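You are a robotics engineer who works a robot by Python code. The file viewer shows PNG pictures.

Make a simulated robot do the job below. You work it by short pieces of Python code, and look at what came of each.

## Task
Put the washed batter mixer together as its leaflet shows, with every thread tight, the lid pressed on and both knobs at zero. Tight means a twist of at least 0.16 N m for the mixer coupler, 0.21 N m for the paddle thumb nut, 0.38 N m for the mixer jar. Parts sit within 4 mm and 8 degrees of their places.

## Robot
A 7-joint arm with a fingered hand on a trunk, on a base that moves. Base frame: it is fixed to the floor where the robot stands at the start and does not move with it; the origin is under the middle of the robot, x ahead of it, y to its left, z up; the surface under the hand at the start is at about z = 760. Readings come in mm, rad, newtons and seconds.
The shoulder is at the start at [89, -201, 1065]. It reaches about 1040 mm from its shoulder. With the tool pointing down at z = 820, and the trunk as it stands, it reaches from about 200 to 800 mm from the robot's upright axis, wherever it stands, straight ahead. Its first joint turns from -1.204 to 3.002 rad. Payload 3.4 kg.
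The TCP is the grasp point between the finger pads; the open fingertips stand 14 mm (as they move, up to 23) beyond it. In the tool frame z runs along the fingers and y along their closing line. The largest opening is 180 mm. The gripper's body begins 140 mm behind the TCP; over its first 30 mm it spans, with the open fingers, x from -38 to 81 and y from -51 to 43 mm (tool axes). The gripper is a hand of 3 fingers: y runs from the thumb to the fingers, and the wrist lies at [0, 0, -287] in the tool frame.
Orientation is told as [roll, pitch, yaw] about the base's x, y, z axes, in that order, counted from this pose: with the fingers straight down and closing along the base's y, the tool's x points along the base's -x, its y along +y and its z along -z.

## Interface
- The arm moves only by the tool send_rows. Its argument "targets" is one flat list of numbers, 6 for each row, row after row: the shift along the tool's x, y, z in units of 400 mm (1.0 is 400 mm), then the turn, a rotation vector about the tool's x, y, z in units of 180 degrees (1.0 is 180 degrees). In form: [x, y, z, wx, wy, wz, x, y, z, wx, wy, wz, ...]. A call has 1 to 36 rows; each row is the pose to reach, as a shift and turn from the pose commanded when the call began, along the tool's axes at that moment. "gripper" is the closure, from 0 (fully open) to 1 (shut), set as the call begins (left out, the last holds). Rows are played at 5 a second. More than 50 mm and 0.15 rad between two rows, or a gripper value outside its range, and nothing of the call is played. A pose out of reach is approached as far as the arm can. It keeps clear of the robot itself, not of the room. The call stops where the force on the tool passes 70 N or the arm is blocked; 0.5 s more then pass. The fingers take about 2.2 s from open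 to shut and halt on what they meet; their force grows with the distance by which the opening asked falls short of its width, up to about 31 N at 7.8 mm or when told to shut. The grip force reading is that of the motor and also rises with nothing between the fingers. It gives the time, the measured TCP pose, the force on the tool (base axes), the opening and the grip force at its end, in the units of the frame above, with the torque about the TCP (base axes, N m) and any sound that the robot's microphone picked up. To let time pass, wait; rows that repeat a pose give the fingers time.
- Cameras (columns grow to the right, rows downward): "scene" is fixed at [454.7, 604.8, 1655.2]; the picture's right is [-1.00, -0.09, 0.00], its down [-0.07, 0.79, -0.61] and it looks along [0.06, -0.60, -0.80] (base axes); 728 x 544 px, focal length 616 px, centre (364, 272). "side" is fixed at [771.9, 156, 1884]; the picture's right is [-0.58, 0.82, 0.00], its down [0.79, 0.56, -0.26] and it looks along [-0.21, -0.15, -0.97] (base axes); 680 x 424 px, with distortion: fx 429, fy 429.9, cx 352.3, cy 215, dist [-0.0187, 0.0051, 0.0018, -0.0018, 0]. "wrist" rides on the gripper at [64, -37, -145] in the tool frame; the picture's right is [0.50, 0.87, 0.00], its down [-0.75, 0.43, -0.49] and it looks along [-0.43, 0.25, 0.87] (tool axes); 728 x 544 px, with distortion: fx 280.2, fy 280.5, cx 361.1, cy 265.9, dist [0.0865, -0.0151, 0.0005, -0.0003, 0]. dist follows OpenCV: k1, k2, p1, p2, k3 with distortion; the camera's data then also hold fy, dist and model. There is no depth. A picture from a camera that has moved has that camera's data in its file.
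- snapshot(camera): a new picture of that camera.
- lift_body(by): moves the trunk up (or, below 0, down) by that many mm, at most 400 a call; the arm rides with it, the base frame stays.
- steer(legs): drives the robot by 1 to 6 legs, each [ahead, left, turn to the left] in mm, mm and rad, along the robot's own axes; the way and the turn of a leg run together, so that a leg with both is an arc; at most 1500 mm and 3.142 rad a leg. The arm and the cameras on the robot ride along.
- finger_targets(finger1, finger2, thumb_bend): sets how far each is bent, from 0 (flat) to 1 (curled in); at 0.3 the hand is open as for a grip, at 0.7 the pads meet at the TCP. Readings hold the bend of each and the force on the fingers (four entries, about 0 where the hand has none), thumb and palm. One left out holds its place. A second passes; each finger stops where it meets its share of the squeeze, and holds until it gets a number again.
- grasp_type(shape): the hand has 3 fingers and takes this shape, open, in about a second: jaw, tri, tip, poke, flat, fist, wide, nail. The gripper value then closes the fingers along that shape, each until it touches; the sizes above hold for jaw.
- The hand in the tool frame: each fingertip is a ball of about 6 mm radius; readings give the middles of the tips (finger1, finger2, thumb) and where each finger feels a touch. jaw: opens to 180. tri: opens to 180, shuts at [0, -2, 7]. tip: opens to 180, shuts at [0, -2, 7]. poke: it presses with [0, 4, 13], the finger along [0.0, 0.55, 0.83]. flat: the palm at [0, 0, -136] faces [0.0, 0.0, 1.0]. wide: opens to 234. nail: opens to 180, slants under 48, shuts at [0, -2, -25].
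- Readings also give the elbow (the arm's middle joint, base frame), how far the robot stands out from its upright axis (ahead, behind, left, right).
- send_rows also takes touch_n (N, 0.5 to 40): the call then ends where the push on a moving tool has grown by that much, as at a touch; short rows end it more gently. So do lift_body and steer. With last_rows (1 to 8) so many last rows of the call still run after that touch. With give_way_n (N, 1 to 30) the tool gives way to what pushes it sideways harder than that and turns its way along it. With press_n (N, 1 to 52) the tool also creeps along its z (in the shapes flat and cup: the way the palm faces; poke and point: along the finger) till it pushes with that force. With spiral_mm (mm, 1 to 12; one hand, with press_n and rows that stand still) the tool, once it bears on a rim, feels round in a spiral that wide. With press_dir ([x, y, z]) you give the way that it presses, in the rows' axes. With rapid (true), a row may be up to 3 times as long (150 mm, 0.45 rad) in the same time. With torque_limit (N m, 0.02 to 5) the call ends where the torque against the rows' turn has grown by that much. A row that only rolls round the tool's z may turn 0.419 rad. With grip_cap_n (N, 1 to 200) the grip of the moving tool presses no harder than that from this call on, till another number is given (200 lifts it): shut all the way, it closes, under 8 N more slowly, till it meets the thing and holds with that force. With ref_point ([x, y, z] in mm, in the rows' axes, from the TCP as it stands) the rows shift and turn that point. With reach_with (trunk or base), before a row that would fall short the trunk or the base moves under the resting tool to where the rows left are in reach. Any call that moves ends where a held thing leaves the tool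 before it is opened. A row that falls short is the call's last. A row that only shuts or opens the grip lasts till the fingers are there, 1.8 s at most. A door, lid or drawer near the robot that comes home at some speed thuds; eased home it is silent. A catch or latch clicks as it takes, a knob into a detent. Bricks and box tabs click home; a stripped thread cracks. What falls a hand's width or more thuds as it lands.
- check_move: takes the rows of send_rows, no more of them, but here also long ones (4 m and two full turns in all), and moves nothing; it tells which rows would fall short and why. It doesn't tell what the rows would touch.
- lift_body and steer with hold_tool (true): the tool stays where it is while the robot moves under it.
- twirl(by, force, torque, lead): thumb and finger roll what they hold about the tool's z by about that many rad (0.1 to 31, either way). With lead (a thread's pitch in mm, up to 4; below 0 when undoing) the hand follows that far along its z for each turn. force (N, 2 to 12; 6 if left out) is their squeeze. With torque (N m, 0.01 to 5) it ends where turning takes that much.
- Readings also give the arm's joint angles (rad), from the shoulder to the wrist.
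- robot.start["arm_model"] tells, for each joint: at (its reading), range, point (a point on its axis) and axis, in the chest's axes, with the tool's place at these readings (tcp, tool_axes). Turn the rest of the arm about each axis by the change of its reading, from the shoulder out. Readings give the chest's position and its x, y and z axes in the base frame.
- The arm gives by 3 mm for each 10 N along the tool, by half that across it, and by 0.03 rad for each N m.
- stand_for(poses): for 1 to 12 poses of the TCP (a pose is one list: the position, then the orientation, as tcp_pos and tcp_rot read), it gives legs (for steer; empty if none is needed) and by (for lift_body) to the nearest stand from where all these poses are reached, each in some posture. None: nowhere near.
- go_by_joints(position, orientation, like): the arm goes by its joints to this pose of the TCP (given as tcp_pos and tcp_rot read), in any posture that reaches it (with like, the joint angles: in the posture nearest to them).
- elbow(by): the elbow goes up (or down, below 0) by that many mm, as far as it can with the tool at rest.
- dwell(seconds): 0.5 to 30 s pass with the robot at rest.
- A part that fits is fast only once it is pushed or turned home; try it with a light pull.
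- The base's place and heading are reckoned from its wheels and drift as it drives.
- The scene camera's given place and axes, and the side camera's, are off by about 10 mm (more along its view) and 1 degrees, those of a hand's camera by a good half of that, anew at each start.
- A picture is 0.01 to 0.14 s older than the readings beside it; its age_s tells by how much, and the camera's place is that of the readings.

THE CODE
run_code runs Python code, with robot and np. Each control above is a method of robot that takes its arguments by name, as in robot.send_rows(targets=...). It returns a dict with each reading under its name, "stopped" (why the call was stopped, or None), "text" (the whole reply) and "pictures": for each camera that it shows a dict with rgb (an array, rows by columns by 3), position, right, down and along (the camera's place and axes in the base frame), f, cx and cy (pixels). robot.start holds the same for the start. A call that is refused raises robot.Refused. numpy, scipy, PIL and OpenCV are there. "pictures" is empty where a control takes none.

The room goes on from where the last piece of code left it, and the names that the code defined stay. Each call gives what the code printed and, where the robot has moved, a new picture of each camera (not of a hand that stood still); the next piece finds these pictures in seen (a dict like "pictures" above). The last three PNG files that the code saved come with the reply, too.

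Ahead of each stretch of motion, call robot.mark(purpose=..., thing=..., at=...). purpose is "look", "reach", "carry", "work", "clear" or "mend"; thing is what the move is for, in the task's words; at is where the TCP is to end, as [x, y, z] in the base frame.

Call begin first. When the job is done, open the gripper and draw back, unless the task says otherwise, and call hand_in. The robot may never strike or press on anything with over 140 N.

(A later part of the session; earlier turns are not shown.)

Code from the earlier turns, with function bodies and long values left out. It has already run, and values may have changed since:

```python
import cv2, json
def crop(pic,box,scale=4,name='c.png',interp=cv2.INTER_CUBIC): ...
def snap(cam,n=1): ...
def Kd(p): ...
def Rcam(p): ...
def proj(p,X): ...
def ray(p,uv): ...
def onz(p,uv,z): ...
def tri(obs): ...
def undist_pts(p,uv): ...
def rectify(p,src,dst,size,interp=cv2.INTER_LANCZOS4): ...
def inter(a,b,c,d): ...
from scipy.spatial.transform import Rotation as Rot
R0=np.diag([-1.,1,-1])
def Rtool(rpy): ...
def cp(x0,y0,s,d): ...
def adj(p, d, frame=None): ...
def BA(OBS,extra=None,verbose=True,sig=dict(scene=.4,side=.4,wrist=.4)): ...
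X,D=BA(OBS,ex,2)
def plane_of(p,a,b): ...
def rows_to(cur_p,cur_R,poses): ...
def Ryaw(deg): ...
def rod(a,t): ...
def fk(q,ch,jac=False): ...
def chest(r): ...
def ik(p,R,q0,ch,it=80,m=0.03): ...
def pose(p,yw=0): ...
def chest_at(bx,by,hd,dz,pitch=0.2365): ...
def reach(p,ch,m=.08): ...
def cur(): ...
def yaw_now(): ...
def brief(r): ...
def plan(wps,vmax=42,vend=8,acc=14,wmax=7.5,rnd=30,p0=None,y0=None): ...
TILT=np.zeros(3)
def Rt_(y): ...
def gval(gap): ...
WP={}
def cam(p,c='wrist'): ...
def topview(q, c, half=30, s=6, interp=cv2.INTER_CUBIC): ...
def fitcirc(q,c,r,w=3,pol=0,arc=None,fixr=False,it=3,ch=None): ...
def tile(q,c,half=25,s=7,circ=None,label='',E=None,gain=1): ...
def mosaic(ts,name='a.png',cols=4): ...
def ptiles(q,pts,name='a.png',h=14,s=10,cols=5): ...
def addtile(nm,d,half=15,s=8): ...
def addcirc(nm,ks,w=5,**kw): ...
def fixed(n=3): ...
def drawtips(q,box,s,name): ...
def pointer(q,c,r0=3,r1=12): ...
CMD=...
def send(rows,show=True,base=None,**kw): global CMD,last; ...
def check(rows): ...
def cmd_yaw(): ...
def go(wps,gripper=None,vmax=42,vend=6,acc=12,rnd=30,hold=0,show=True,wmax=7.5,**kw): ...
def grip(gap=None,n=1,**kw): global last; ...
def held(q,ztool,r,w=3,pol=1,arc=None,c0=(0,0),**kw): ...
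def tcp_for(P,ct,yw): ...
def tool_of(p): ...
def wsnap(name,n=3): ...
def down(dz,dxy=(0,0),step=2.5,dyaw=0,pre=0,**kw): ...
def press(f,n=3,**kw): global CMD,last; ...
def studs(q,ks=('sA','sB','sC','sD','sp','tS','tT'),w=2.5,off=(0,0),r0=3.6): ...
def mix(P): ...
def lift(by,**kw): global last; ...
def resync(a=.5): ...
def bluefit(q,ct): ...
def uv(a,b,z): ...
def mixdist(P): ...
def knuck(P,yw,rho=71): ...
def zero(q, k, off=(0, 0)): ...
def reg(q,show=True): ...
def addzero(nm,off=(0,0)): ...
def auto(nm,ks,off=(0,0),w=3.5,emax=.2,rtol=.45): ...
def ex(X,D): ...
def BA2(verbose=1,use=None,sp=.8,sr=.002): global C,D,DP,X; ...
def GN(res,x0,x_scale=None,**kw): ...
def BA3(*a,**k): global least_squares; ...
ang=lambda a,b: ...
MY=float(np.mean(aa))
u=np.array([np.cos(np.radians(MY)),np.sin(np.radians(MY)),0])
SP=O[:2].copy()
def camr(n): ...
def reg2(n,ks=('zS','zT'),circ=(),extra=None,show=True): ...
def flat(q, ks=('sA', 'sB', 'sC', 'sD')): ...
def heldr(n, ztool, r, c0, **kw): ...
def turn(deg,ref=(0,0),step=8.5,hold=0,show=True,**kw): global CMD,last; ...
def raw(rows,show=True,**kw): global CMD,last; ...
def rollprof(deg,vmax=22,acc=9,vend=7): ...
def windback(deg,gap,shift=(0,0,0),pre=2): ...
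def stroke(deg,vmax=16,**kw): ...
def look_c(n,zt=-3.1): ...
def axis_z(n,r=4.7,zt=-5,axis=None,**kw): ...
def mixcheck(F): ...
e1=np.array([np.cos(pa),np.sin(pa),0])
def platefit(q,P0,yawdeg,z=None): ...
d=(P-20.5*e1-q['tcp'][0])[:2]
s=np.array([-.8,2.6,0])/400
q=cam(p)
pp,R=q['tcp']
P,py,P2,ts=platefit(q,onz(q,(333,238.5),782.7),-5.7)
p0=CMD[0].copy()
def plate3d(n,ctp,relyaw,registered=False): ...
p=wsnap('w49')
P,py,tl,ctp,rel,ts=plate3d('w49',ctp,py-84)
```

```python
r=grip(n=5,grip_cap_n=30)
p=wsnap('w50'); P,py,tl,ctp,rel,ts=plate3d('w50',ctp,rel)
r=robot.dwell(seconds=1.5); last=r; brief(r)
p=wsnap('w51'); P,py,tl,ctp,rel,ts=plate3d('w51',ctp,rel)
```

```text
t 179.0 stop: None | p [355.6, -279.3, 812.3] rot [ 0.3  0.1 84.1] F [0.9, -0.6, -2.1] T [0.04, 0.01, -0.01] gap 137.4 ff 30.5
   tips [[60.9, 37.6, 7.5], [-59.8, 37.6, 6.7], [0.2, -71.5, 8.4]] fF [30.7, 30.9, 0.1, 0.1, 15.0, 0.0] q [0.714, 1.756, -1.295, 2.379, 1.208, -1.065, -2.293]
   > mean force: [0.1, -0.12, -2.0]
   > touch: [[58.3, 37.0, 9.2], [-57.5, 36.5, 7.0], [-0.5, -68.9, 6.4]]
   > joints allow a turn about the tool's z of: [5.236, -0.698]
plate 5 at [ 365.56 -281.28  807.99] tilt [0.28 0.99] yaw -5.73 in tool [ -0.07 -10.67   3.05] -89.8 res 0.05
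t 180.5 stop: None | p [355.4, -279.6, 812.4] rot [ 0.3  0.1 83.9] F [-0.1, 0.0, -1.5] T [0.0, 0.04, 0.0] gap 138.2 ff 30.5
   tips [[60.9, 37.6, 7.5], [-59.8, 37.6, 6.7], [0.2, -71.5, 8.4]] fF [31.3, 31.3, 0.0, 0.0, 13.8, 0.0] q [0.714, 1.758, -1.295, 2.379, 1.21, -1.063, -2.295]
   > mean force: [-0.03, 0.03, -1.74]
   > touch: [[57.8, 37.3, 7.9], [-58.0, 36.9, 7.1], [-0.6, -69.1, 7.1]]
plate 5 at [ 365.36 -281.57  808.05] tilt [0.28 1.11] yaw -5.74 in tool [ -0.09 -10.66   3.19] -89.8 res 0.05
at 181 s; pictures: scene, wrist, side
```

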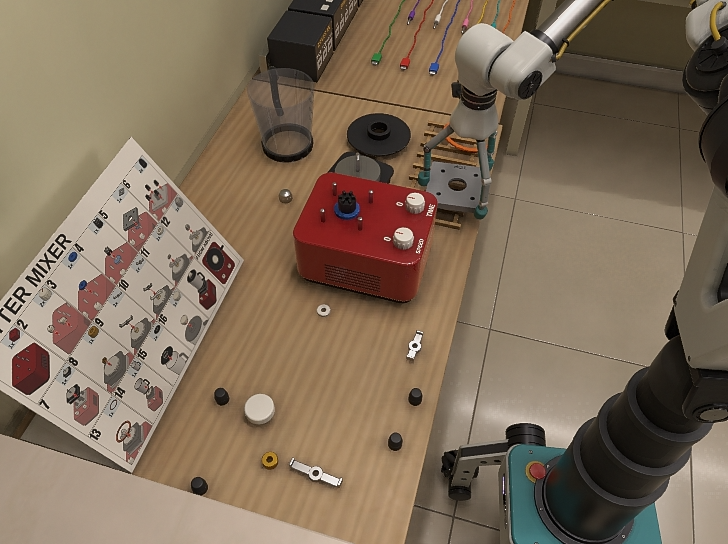

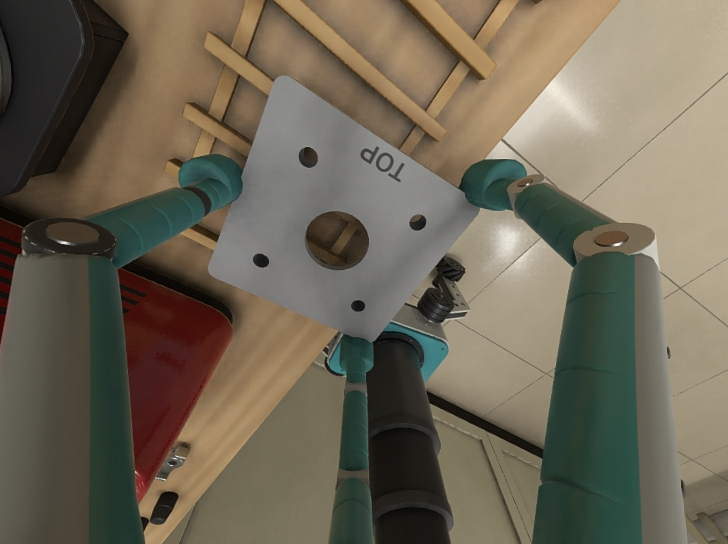

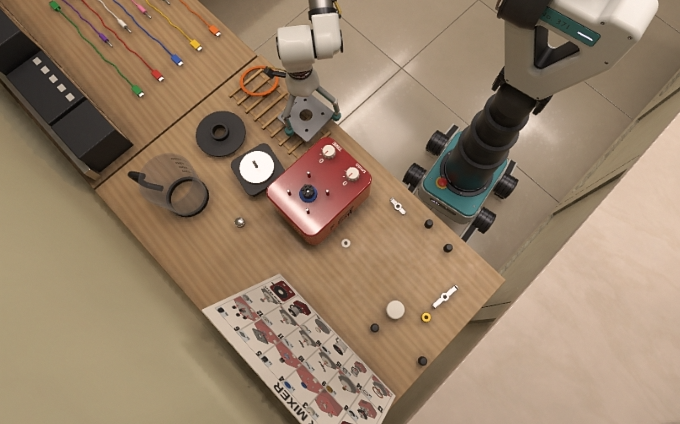

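```python
resync(1); p0=CMD[0].copy(); yw=MY-90-rel
t=tcp_for([*SP,939],ctp,yw); print(t,yw)
rows=plan([((p0[0],p0[1],950),80),((t[0],t[1],950),yw),(t,yw)],vmax=32,vend=3,acc=8,wmax=7,rnd=35,p0=p0,y0=cmd_yaw()); rows+=[rows[-1]]
def sendT(rows,T0,T1,**kw):
    global last,CMD,TILT
    n=len(rows); poses=[(a,Rot.from_rotvec(T0+(T1-T0)*min(1,(i+1)/max(1,n-3))).as_matrix()@Ryaw(y)) for i,(a,y) in enumerate(rows)]
    tg=rows_to(CMD[0],CMD[1],poses); c=robot.check_move(targets=tg)['text']
    if 'every row is in reach' not in c: print(c); raise RuntimeError('reach')
    r=robot.send_rows(targets=tg,**kw); last=r; TILT=T1
    CMD=list(cur()) if r['stopped'] else [np.array(poses[-1][0]),poses[-1][1]]
    brief(r); return r
def cmd_yaw(): return float(np.degrees(Rot.from_matrix(Rot.from_rotvec(-TILT).as_matrix()@CMD[1]@R0).as_euler('xyz')[2]))
r=sendT(rows,np.zeros(3),-np.radians(1.0)*u)
p=wsnap('w52'); q=reg2('w52',circ=('kS','kT'))
P,py,tl,ctp,rel,ts=plate3d('w52',ctp,rel,True); print('need',SP-P[:2],MY-90-py); mosaic(ts,'a.png',5)
```

```text
[ 565.24640223 -104.12904361  939.        ] -10.139931083259384
t 185.4 stop: None | p [565.8, -103.6, 938.8] rot [ -0.7  -0.1 -10. ] F [-0.5, 0.9, -1.4] T [0.0, 0.0, 0.0] gap 137.5 ff 30.5
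   tips [[60.9, 37.6, 7.5], [-61.6, 37.1, 7.2], [0.2, -71.5, 8.4]] fF [31.2, 31.2, 0.0, 0.0, 13.0, 0.0] q [1.101, 1.014, -1.025, 2.108, 1.391, -1.806, -0.393]
   > touch: [[58.0, 36.9, 7.8], [-57.8, 37.5, 6.6], [0.0, -67.9, 7.8]]
   > joints allow a turn about the tool's z of: [3.316, -2.618]
reg ['zS', 'zT', 'kS'] [ 0.08 -0.14  0.24] [-0.01 -0.    0.03] res 0.11
plate 5 at [ 562.57 -112.86  935.61] tilt [ 0.19 -0.26] yaw -99.69 in tool [ -0.06 -10.     3.22] -89.78 res 0.05
need [ 0.89125396 -1.77652197] -0.24964175255534826
at 185 s; pictures: scene, wrist, side, a.png
```

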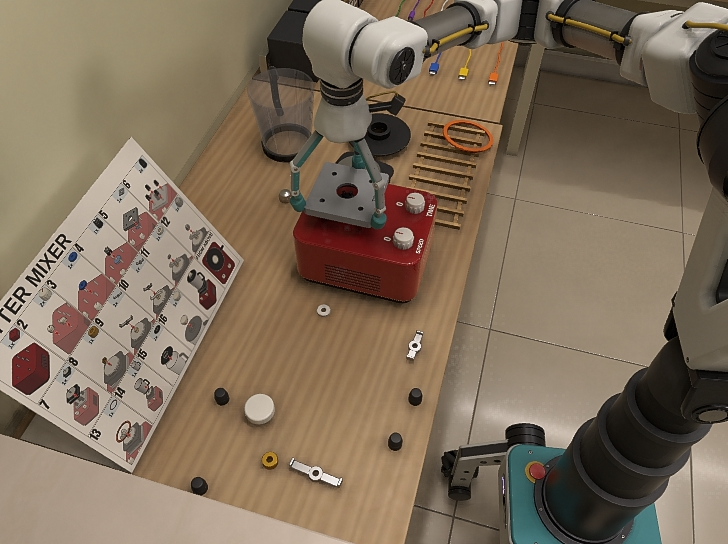

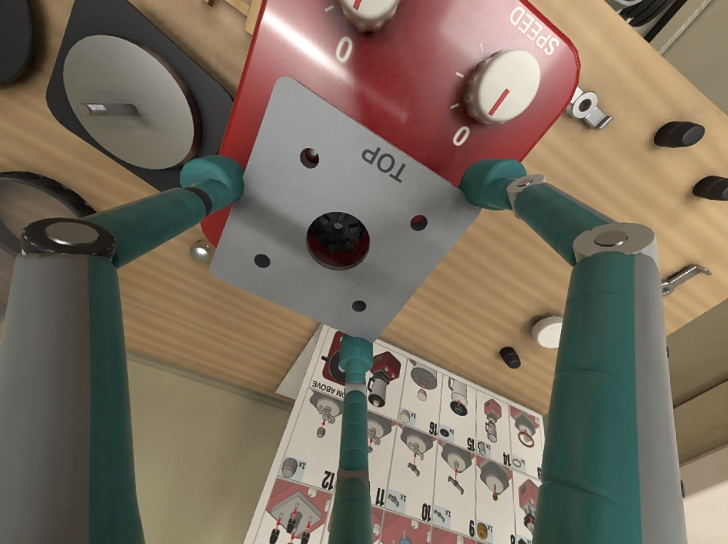

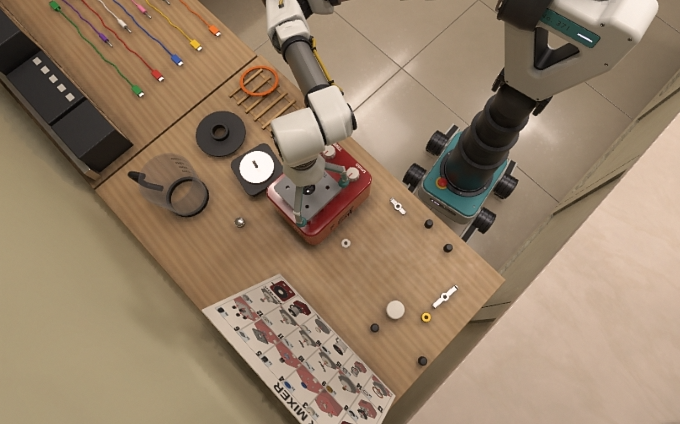

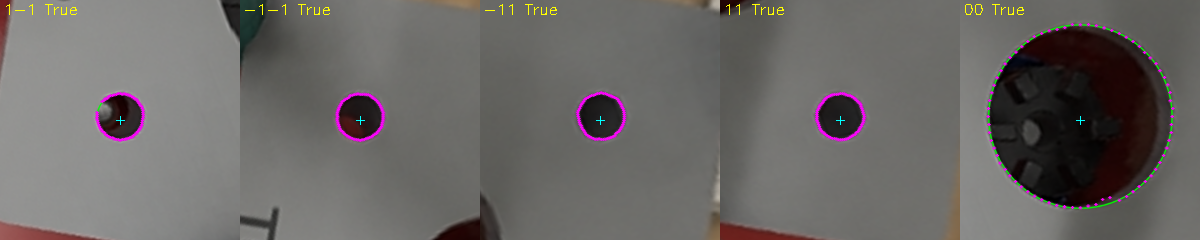

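```python
r=down(11,(.9,-1.8),step=2.8,dyaw=-.25,pre=2,touch_n=4)
p=wsnap('w53'); q=reg2('w53',circ=('kS','kT'))
P,py,tl,ctp,rel,ts=plate3d('w53',ctp,rel,True); print('need',SP-P[:2],MY-90-py); mosaic(ts,'a.png',5)
```

```text
t 186.9 stop: None | p [565.1, -105.9, 928.2] rot [-0.6 -0.1 -9.9] F [-0.2, -0.4, -1.6] T [0.0, -0.01, 0.0] gap 137.4 ff 30.2
   tips [[60.9, 37.6, 7.5], [-61.6, 37.1, 7.2], [0.2, -71.5, 8.4]] fF [31.1, 31.2, 0.0, 0.0, 12.9, 0.0] q [1.082, 1.018, -1.033, 2.103, 1.37, -1.787, -0.403]
   > touch: [[58.1, 37.1, 7.5], [-57.9, 36.7, 7.3], [0.1, -68.2, 7.6]]
   > joints allow a turn about the tool's z of: [3.491, -2.618]
   err [-1.   0.   0.2]
reg ['zS', 'zT', 'kS'] [0.57 1.91 1.17] [ 0.1  -0.02 -0.02] res 0.15
plate 5 at [ 563.12 -115.05  924.75] tilt [ 0.22 -0.28] yaw -99.74 in tool [ -0.07 -10.01   3.24] -89.79 res 0.06
need [0.34195809 0.41597149] -0.20075574161977272
at 187 s; pictures: scene, wrist, side, a.png
```

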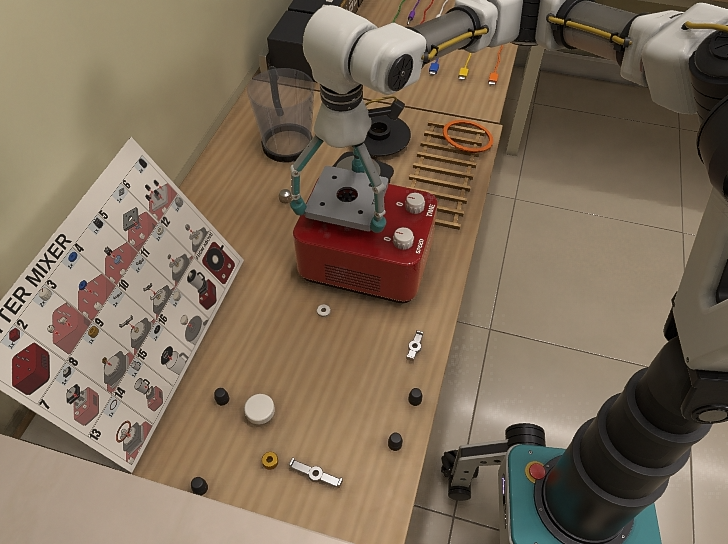

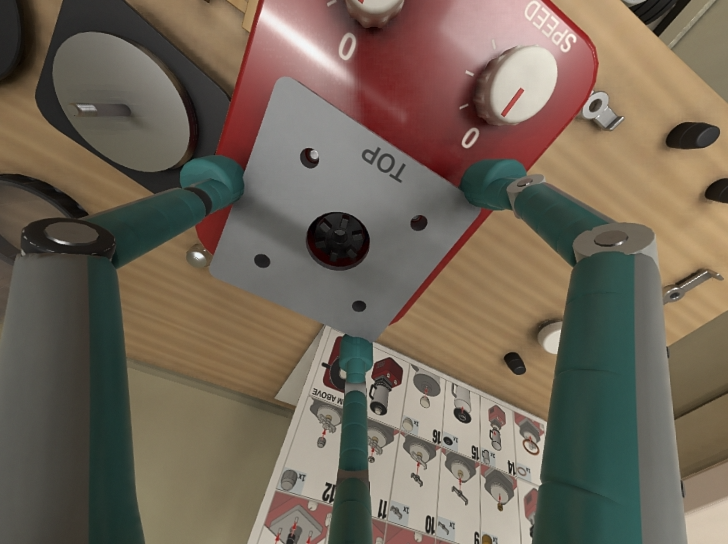

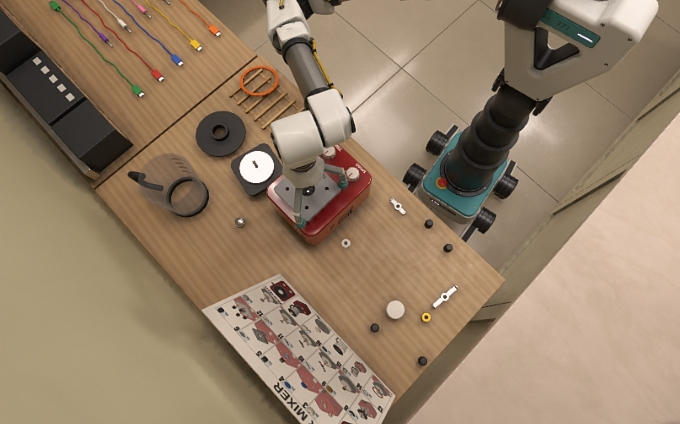

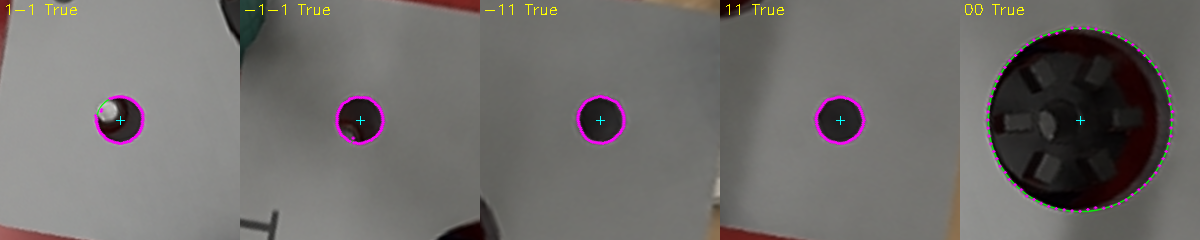

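```python
r=down(31,(.3,.4),step=2.6,dyaw=-.2,pre=1,touch_n=6)
p=wsnap('w54'); q=reg2('w54',circ=('kS','kT'))
P,py,tl,ctp,rel,ts=plate3d('w54',ctp,rel,True); print('need',SP-P[:2],MY-90-py); mosaic(ts,'a.png',5)
```

```text
t 190.1 stop: stopped in row 12: the force on the tool changed by as much as was asked; the commanded pose now lies on the row's line, as far along as the tool got | p [564.8, -104.0, 901.6] rot [ -0.6   0.  -10.4] F [0.0, -0.3, -0.5] T [-0.02, 0.03, 0.03] gap 136.3 ff 30.1
   tips [[60.9, 37.6, 7.5], [-61.6, 37.1, 7.2], [-0.1, -71.5, 9.4]] fF [31.0, 31.2, 0.0, 0.1, 12.1, 0.0] q [1.04, 1.012, -1.054, 2.089, 1.321, -1.745, -0.407]
   > touch: [[58.7, 36.7, 8.1], [-57.7, 37.0, 7.0], [0.4, -67.7, 6.9]]
   > joints allow a turn about the tool's z of: [3.491, -2.618]
   > stopped in row 12: the force on the tool changed by as much as was asked; the commanded pose now lies on the row's line, as far along as the tool got
   err [-1.6  1.5  4.6]
reg ['zS', 'zT', 'kS'] [-0.06  0.3  -0.2 ] [0.02 0.   0.03] res 0.08
plate 5 at [ 563.46 -114.21  898.26] tilt [ 0.2  -0.15] yaw -100.22 in tool [-0.13 -9.81  2.84] -89.77 res 0.22
need [ 0.00323673 -0.43042721] 0.279837857062887
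at 190 s; pictures: scene, wrist, side, a.png
```

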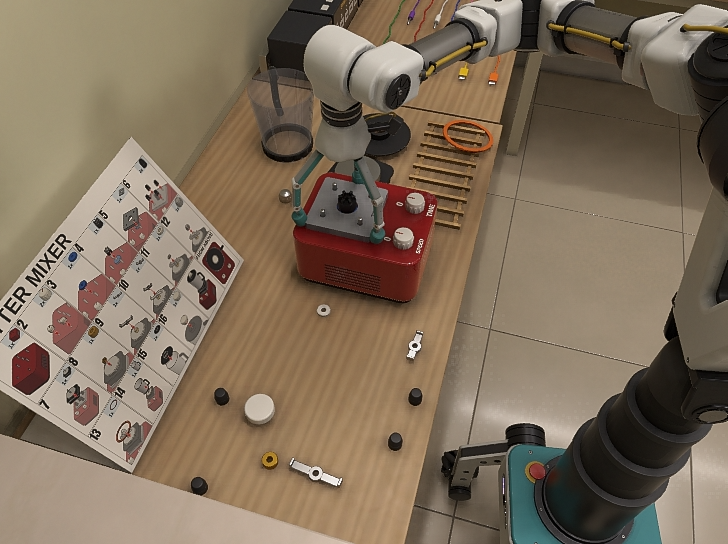

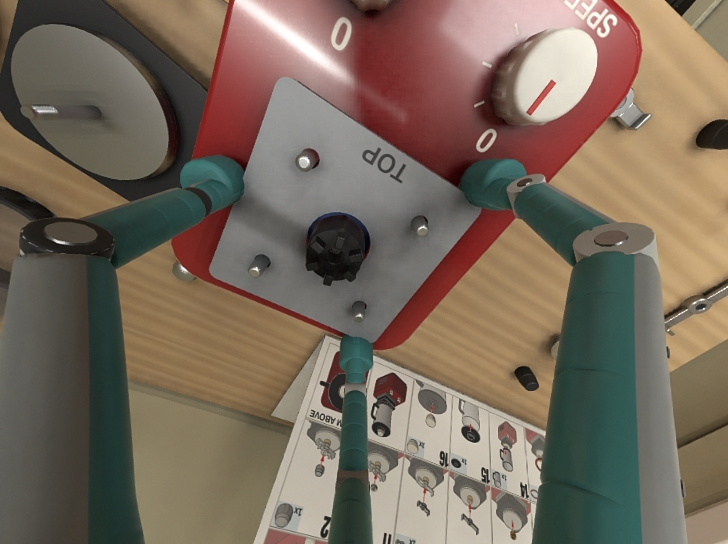

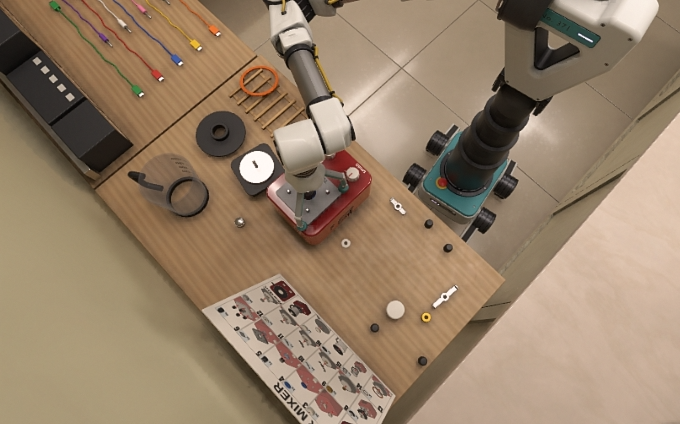

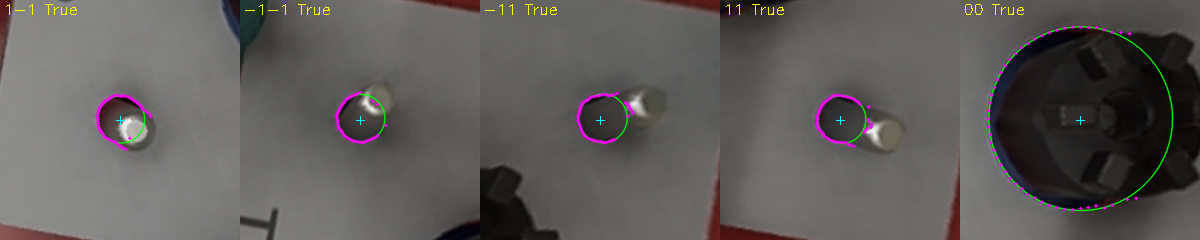

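```python
import inspect
from PIL import Image
for c in ['scene','side','wrist']:
    p=robot.snapshot(camera=c)['pictures'][c]
    im=Image.fromarray(p['rgb']); im=im.resize((im.width*2,im.height*2),Image.BICUBIC); im.save(f'{c}.png')
```

```text
at 190 s; pictures: scene.png, side.png, wrist.png
```

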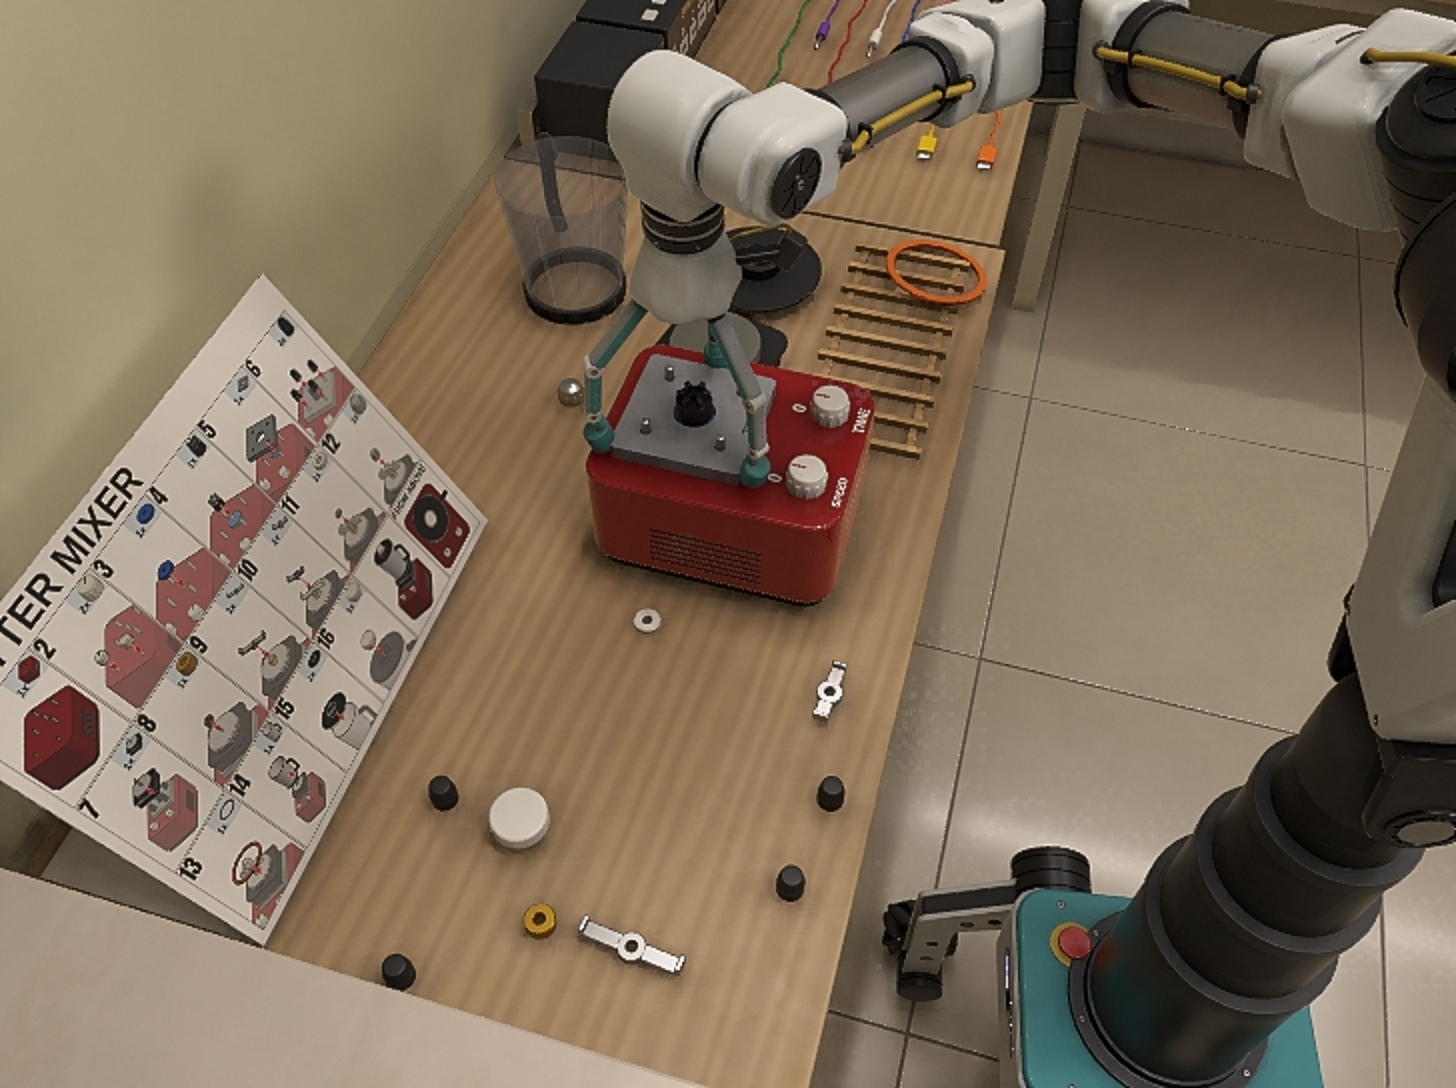

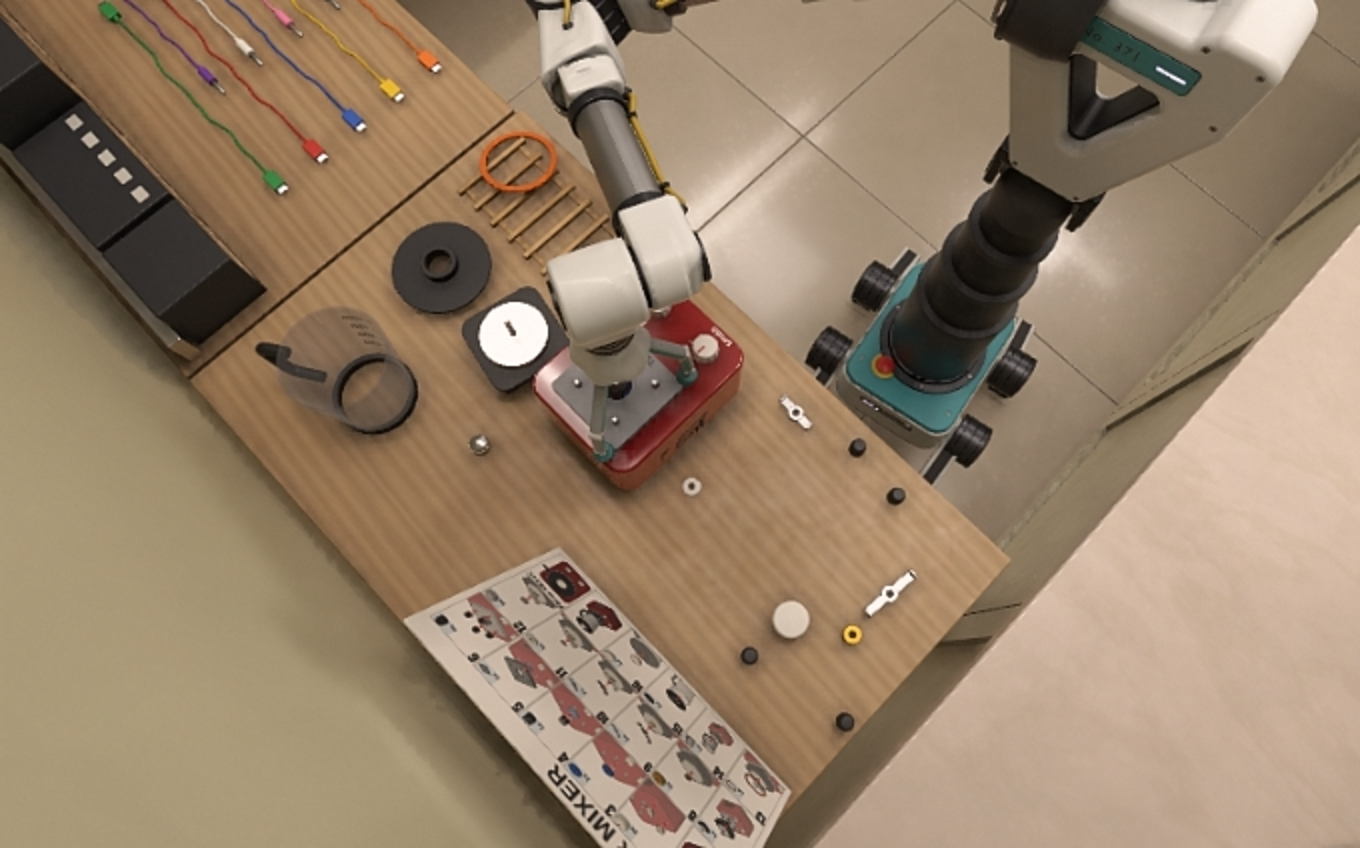

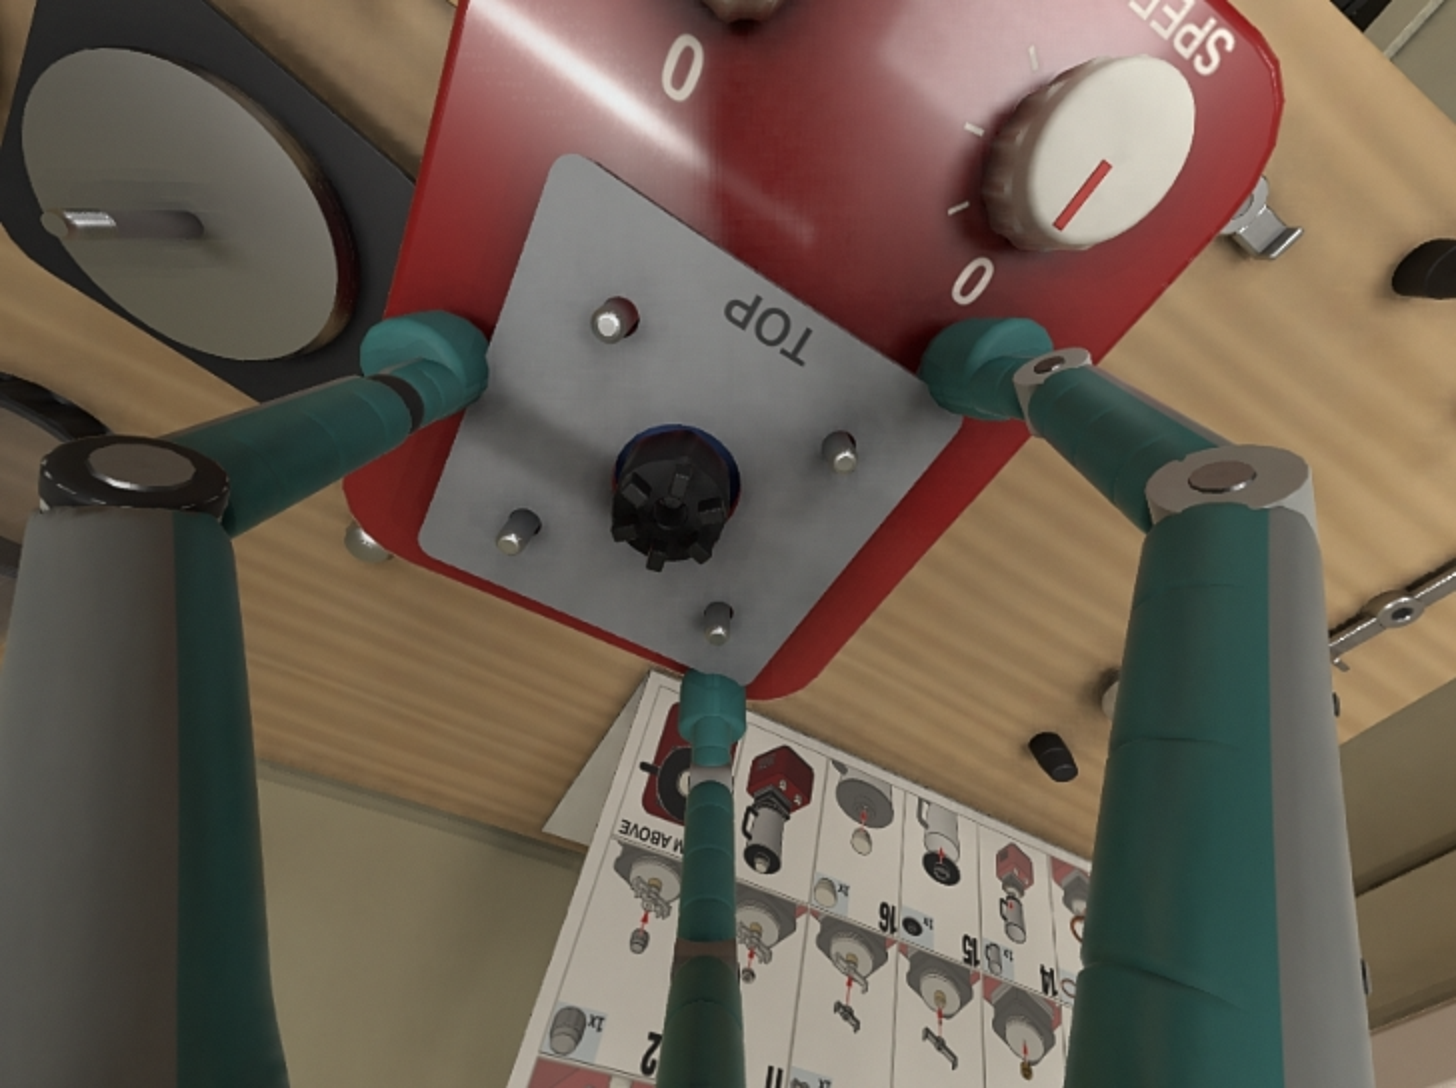

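```python
robot.mark(purpose='clear',thing='plate',at=[564.8,-104.0,950])
r=grip(156,n=2,grip_cap_n=200)
print(np.round(np.array(r['fingertips']),1))
q=cam(wsnap('pl_rel'))
```

```text
t 191.7 stop: None | p [564.8, -104.2, 901.2] rot [ -0.6   0.  -10.4] F [0.1, 0.0, 0.0] T [0.02, -0.02, 0.05] gap 158.1 ff 0.1
   tips [[73.7, 43.0, 7.2], [-72.9, 42.5, 7.2], [0.6, -83.4, 8.2]] fF [0.0, 0.0, 0.0, 0.1, 0.0, 0.1] q [1.038, 1.014, -1.054, 2.089, 1.321, -1.744, -0.407]
   > mean force: [-0.13, -0.01, 0.02]
   > joints allow a turn about the tool's z of: [3.491, -2.618]
[[ 73.7  43.    7.2]
 [-72.9  42.5   7.2]
 [  0.6 -83.4   8.2]]
at 192 s; pictures: scene, wrist, side
```

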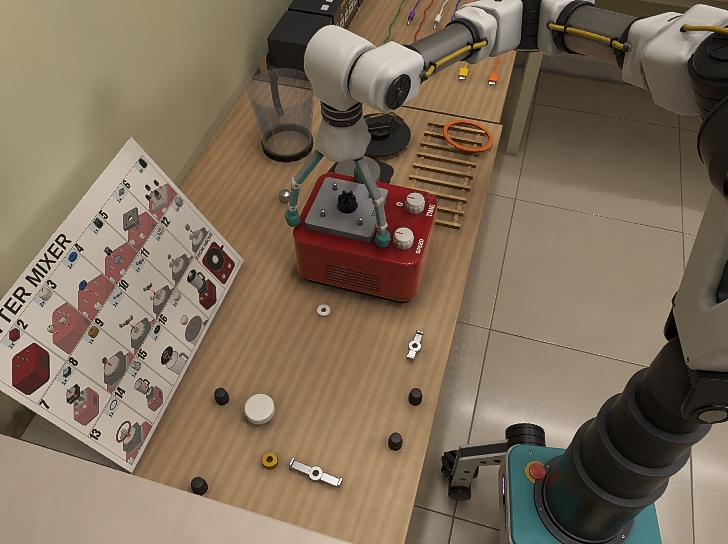

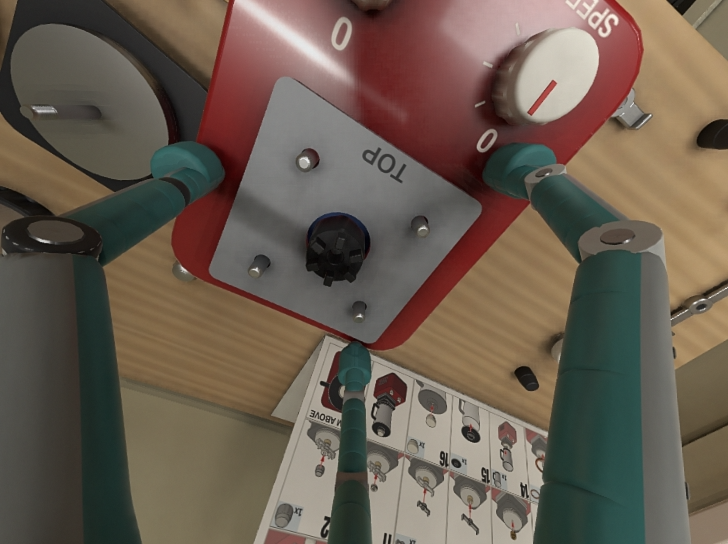

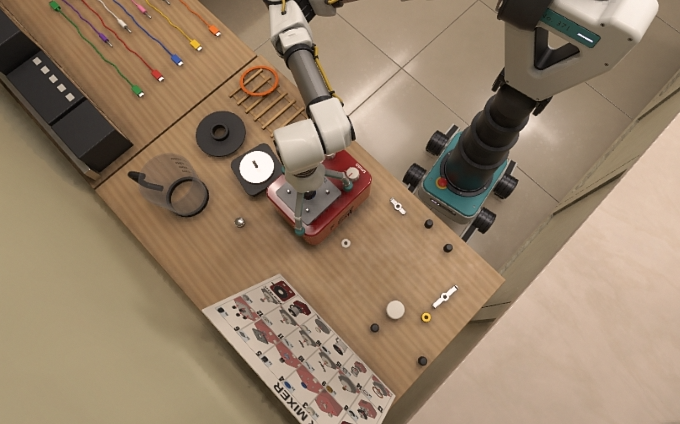

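```python
F=fixed(4)
q=reg2('pl_rel',circ=('kS',))
P,a,P2,ts=platefit(q,np.array([SP[0],SP[1],898.3]),MY)
sc=F['scene']
crop(sc,(290,160,440,260),8,'a.png')
ts=[]
for k in ['b1','b2','b3','b4']:
    for c in ['scene','side']:
        uu=proj(F[c],X[k]-[0,0,10])[0]; x,y=np.round(uu).astype(int)
        im=F[c]['rgb'][y-16:y+16,x-16:x+16]; im=cv2.resize(im,None,fx=9,fy=9,interpolation=cv2.INTER_CUBIC); ts.append(np.clip(im*1.8,0,255).astype(np.uint8))
mosaic(ts,'b.png',4)
print(list(WP.keys()))
```

```text
reg ['zS', 'zT', 'kS'] [-0.03  0.28 -0.19] [ 0.02 -0.    0.  ] res 0.06
plate n 5 centre [ 563.3  -114.39  898.3 ] yaw -10.22 scale 1.0001 -> [ 563.29 -114.39  898.32] res 0.15 [4.8, 4.72, 4.67, 4.78, 18.33]
['w1', 'w2', 'w0', 'w3', 'w4', 'w4b', 'w5', 'w6', 'w7', 'w8', 'w9', 'w10', 'w11', 'w12', 'w13', 'w14', 'w15', 'w16', 'w17', 'w18', 'w19', 'w20', 'w21', 'w22', 'w23', 'w24', 'w25', 'w26', 'w27', 'w28', 'w29', 'w30', 'w31', 'w32', 'w33', 'w34', 'w35', 'w36', 'w37', 'w38', 'w39', 'w40', 'w41', 'w42', 'w43', 'w44', 'w45', 'w45b', 'w46', 'w47', 'w48', 'w49', 'w50', 'w51', 'w52', 'w53', 'w54', 'pl_rel']
at 192 s; pictures: a.png, b.png
```

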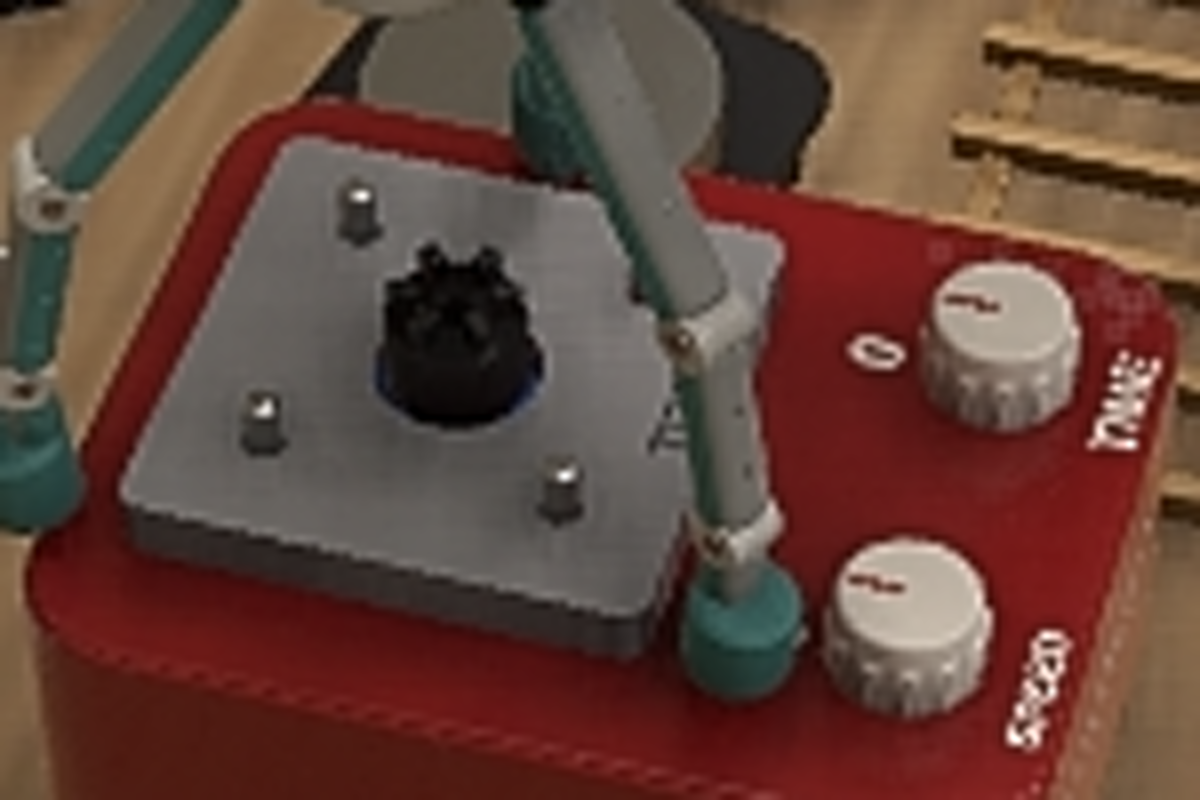

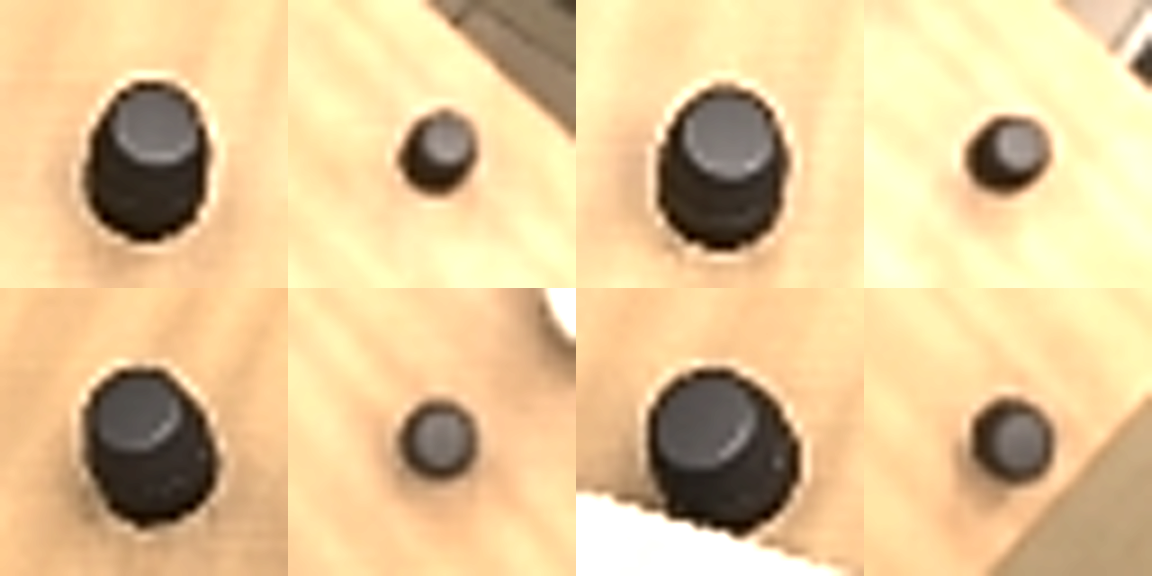

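```python
robot.mark(purpose='clear',thing='plate',at=[562,-98,950])
rows=plan([(np.array([564.8,-104,935]),-10.4),(np.array([562,-98,950]),-11)],vmax=20,vend=10,acc=10,rnd=8,p0=CMD[0],y0=-10.4)
sendT(rows,TILT,np.zeros(3))
print(CMD[0],cmd_yaw(),TILT)
robot.mark(purpose='reach',thing='buffer',at=[420.7,166.6,776])
go([(np.array([470,60,950]),-32),(np.array([420.7,166.6,880]),-45),(np.array([420.7,166.6,812]),-45)],gripper=gval(42),rnd=50)
q=cam(wsnap('b1h'))
c,r,E,e=fitcirc(q,X['b1'],7,w=2.5,pol=1); print(c,r,e,len(E))
mosaic([tile(q,X['b1'],25,10,[(c,r)],'b1',E,gain=2.5)],'a.png')
```

```text
t 192.9 stop: None | p [561.7, -98.8, 949.5] rot [  0.1   0.1 -10.9] F [-0.4, 0.7, 0.2] T [-0.02, -0.01, -0.04] gap 158.5 ff 0.1
   tips [[73.7, 43.0, 7.2], [-72.9, 42.5, 7.2], [0.3, -85.0, 7.0]] fF [0.1, 0.0, 0.0, 0.1, 0.0, 0.0] q [1.108, 1.011, -1.002, 2.117, 1.415, -1.824, -0.365]
   > joints allow a turn about the tool's z of: [3.316, -2.618]
[562. -98. 950.] -10.999999999999998 [0. 0. 0.]
t 196.1 stop: None | p [419.1, 162.9, 811.2] rot [ -0.3  -0.2 -45. ] F [-0.4, -0.5, -0.1] T [-0.01, -0.02, -0.01] gap 43.0 ff 0.1
   tips [[23.4, 12.9, 7.2], [-21.9, 13.2, 6.8], [-0.8, -27.3, 7.0]] fF [0.0, 0.1, 0.1, 0.1, 0.0, 0.1] q [1.11, 0.553, -1.585, 2.321, 1.077, -1.663, 0.967]
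   > joints allow a turn about the tool's z of: [2.269, -4.189]
   err [-1.6 -3.7 -0.8]
[419.44920085 166.02742576 784.12813388] 7.450554268466269 0.0930234369137124 72
at 196 s; pictures: scene, wrist, side, a.png
```

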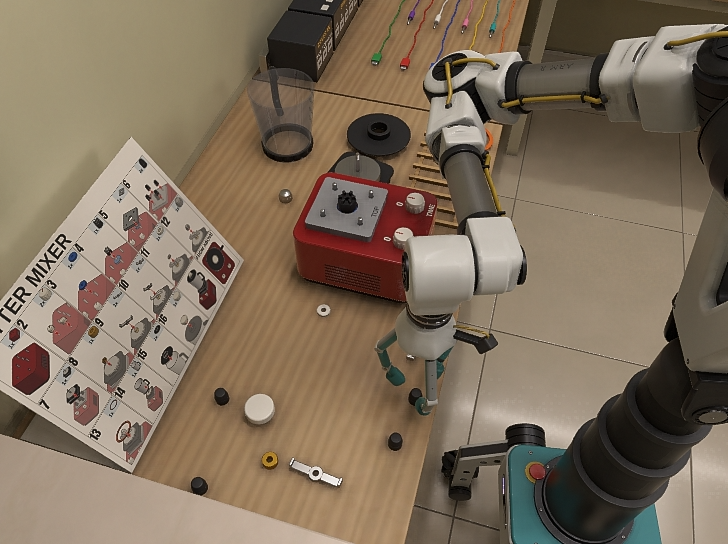

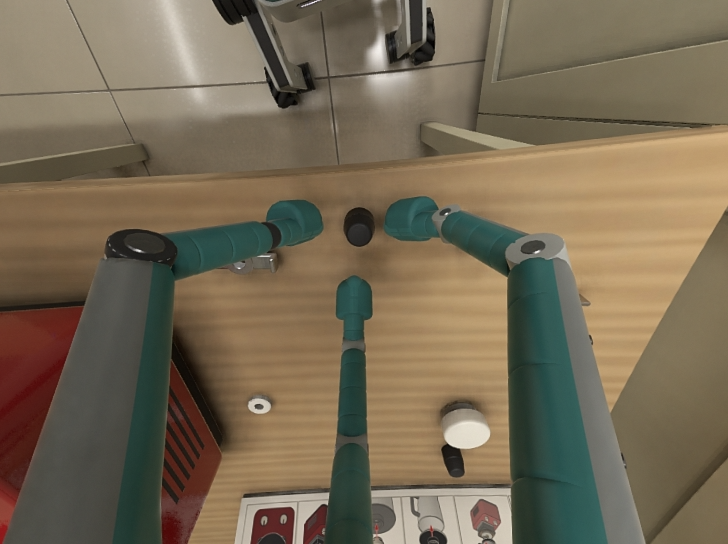

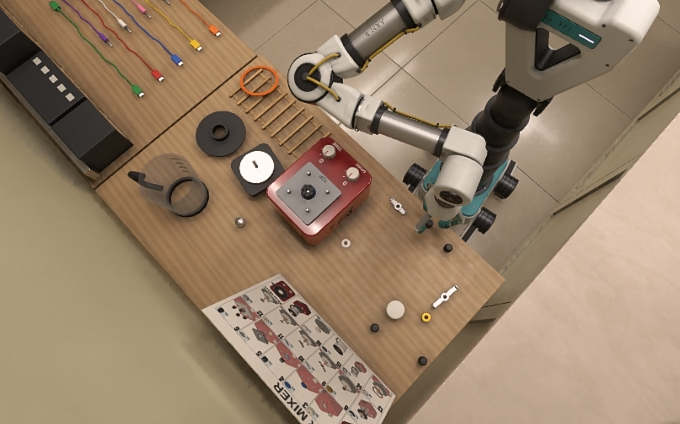

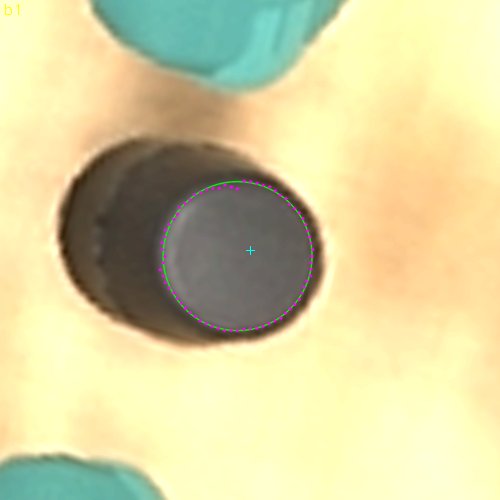

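```python
print(cur()[0], q['tcp'][0])
ts=[]
for z in (760,766,772,778):
    ts.append(tile(q,np.r_[c[:2],z],22,9,[(c,10.5)],'z%d'%z,gain=3))
mosaic(ts,'a.png',4)
```

```text
[419.1 162.9 811.2] [418.84494229 162.79924212 810.32216763]
at 196 s; pictures: a.png
```

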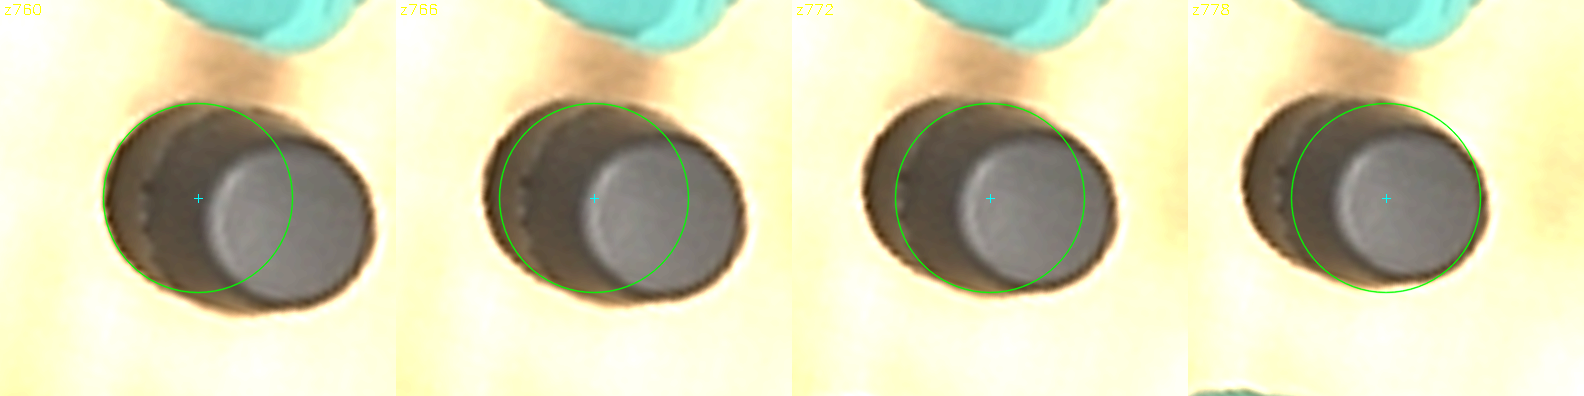

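```python
err=cur()[0]-CMD[0]
tg=np.r_[c[:2]-0.4*err[:2],776.8]
go([(np.r_[tg[:2],795],-45),(tg,-45)],vmax=14,vend=4,acc=6,rnd=5,gripper=gval(34))
print(cur()[0]-c)
```

```text
t 197.5 stop: None | p [420.2, 165.3, 774.8] rot [ -0.4  -0.1 -45.1] F [0.3, -0.2, 0.4] T [-0.01, -0.03, 0.02] gap 34.8 ff 0.1
   tips [[20.2, 11.1, 7.2], [-19.5, 12.4, 7.2], [0.3, -22.9, 7.1]] fF [0.0, 0.0, 0.0, 0.0, 0.1, 0.0] q [1.059, 0.545, -1.628, 2.264, 0.998, -1.618, 0.941]
   > joints allow a turn about the tool's z of: [2.269, -4.189]
   err [ 0.1 -2.2 -2. ]
[ 0.75079915 -0.72742576 -9.32813388]
at 197 s; pictures: scene, wrist, side
```

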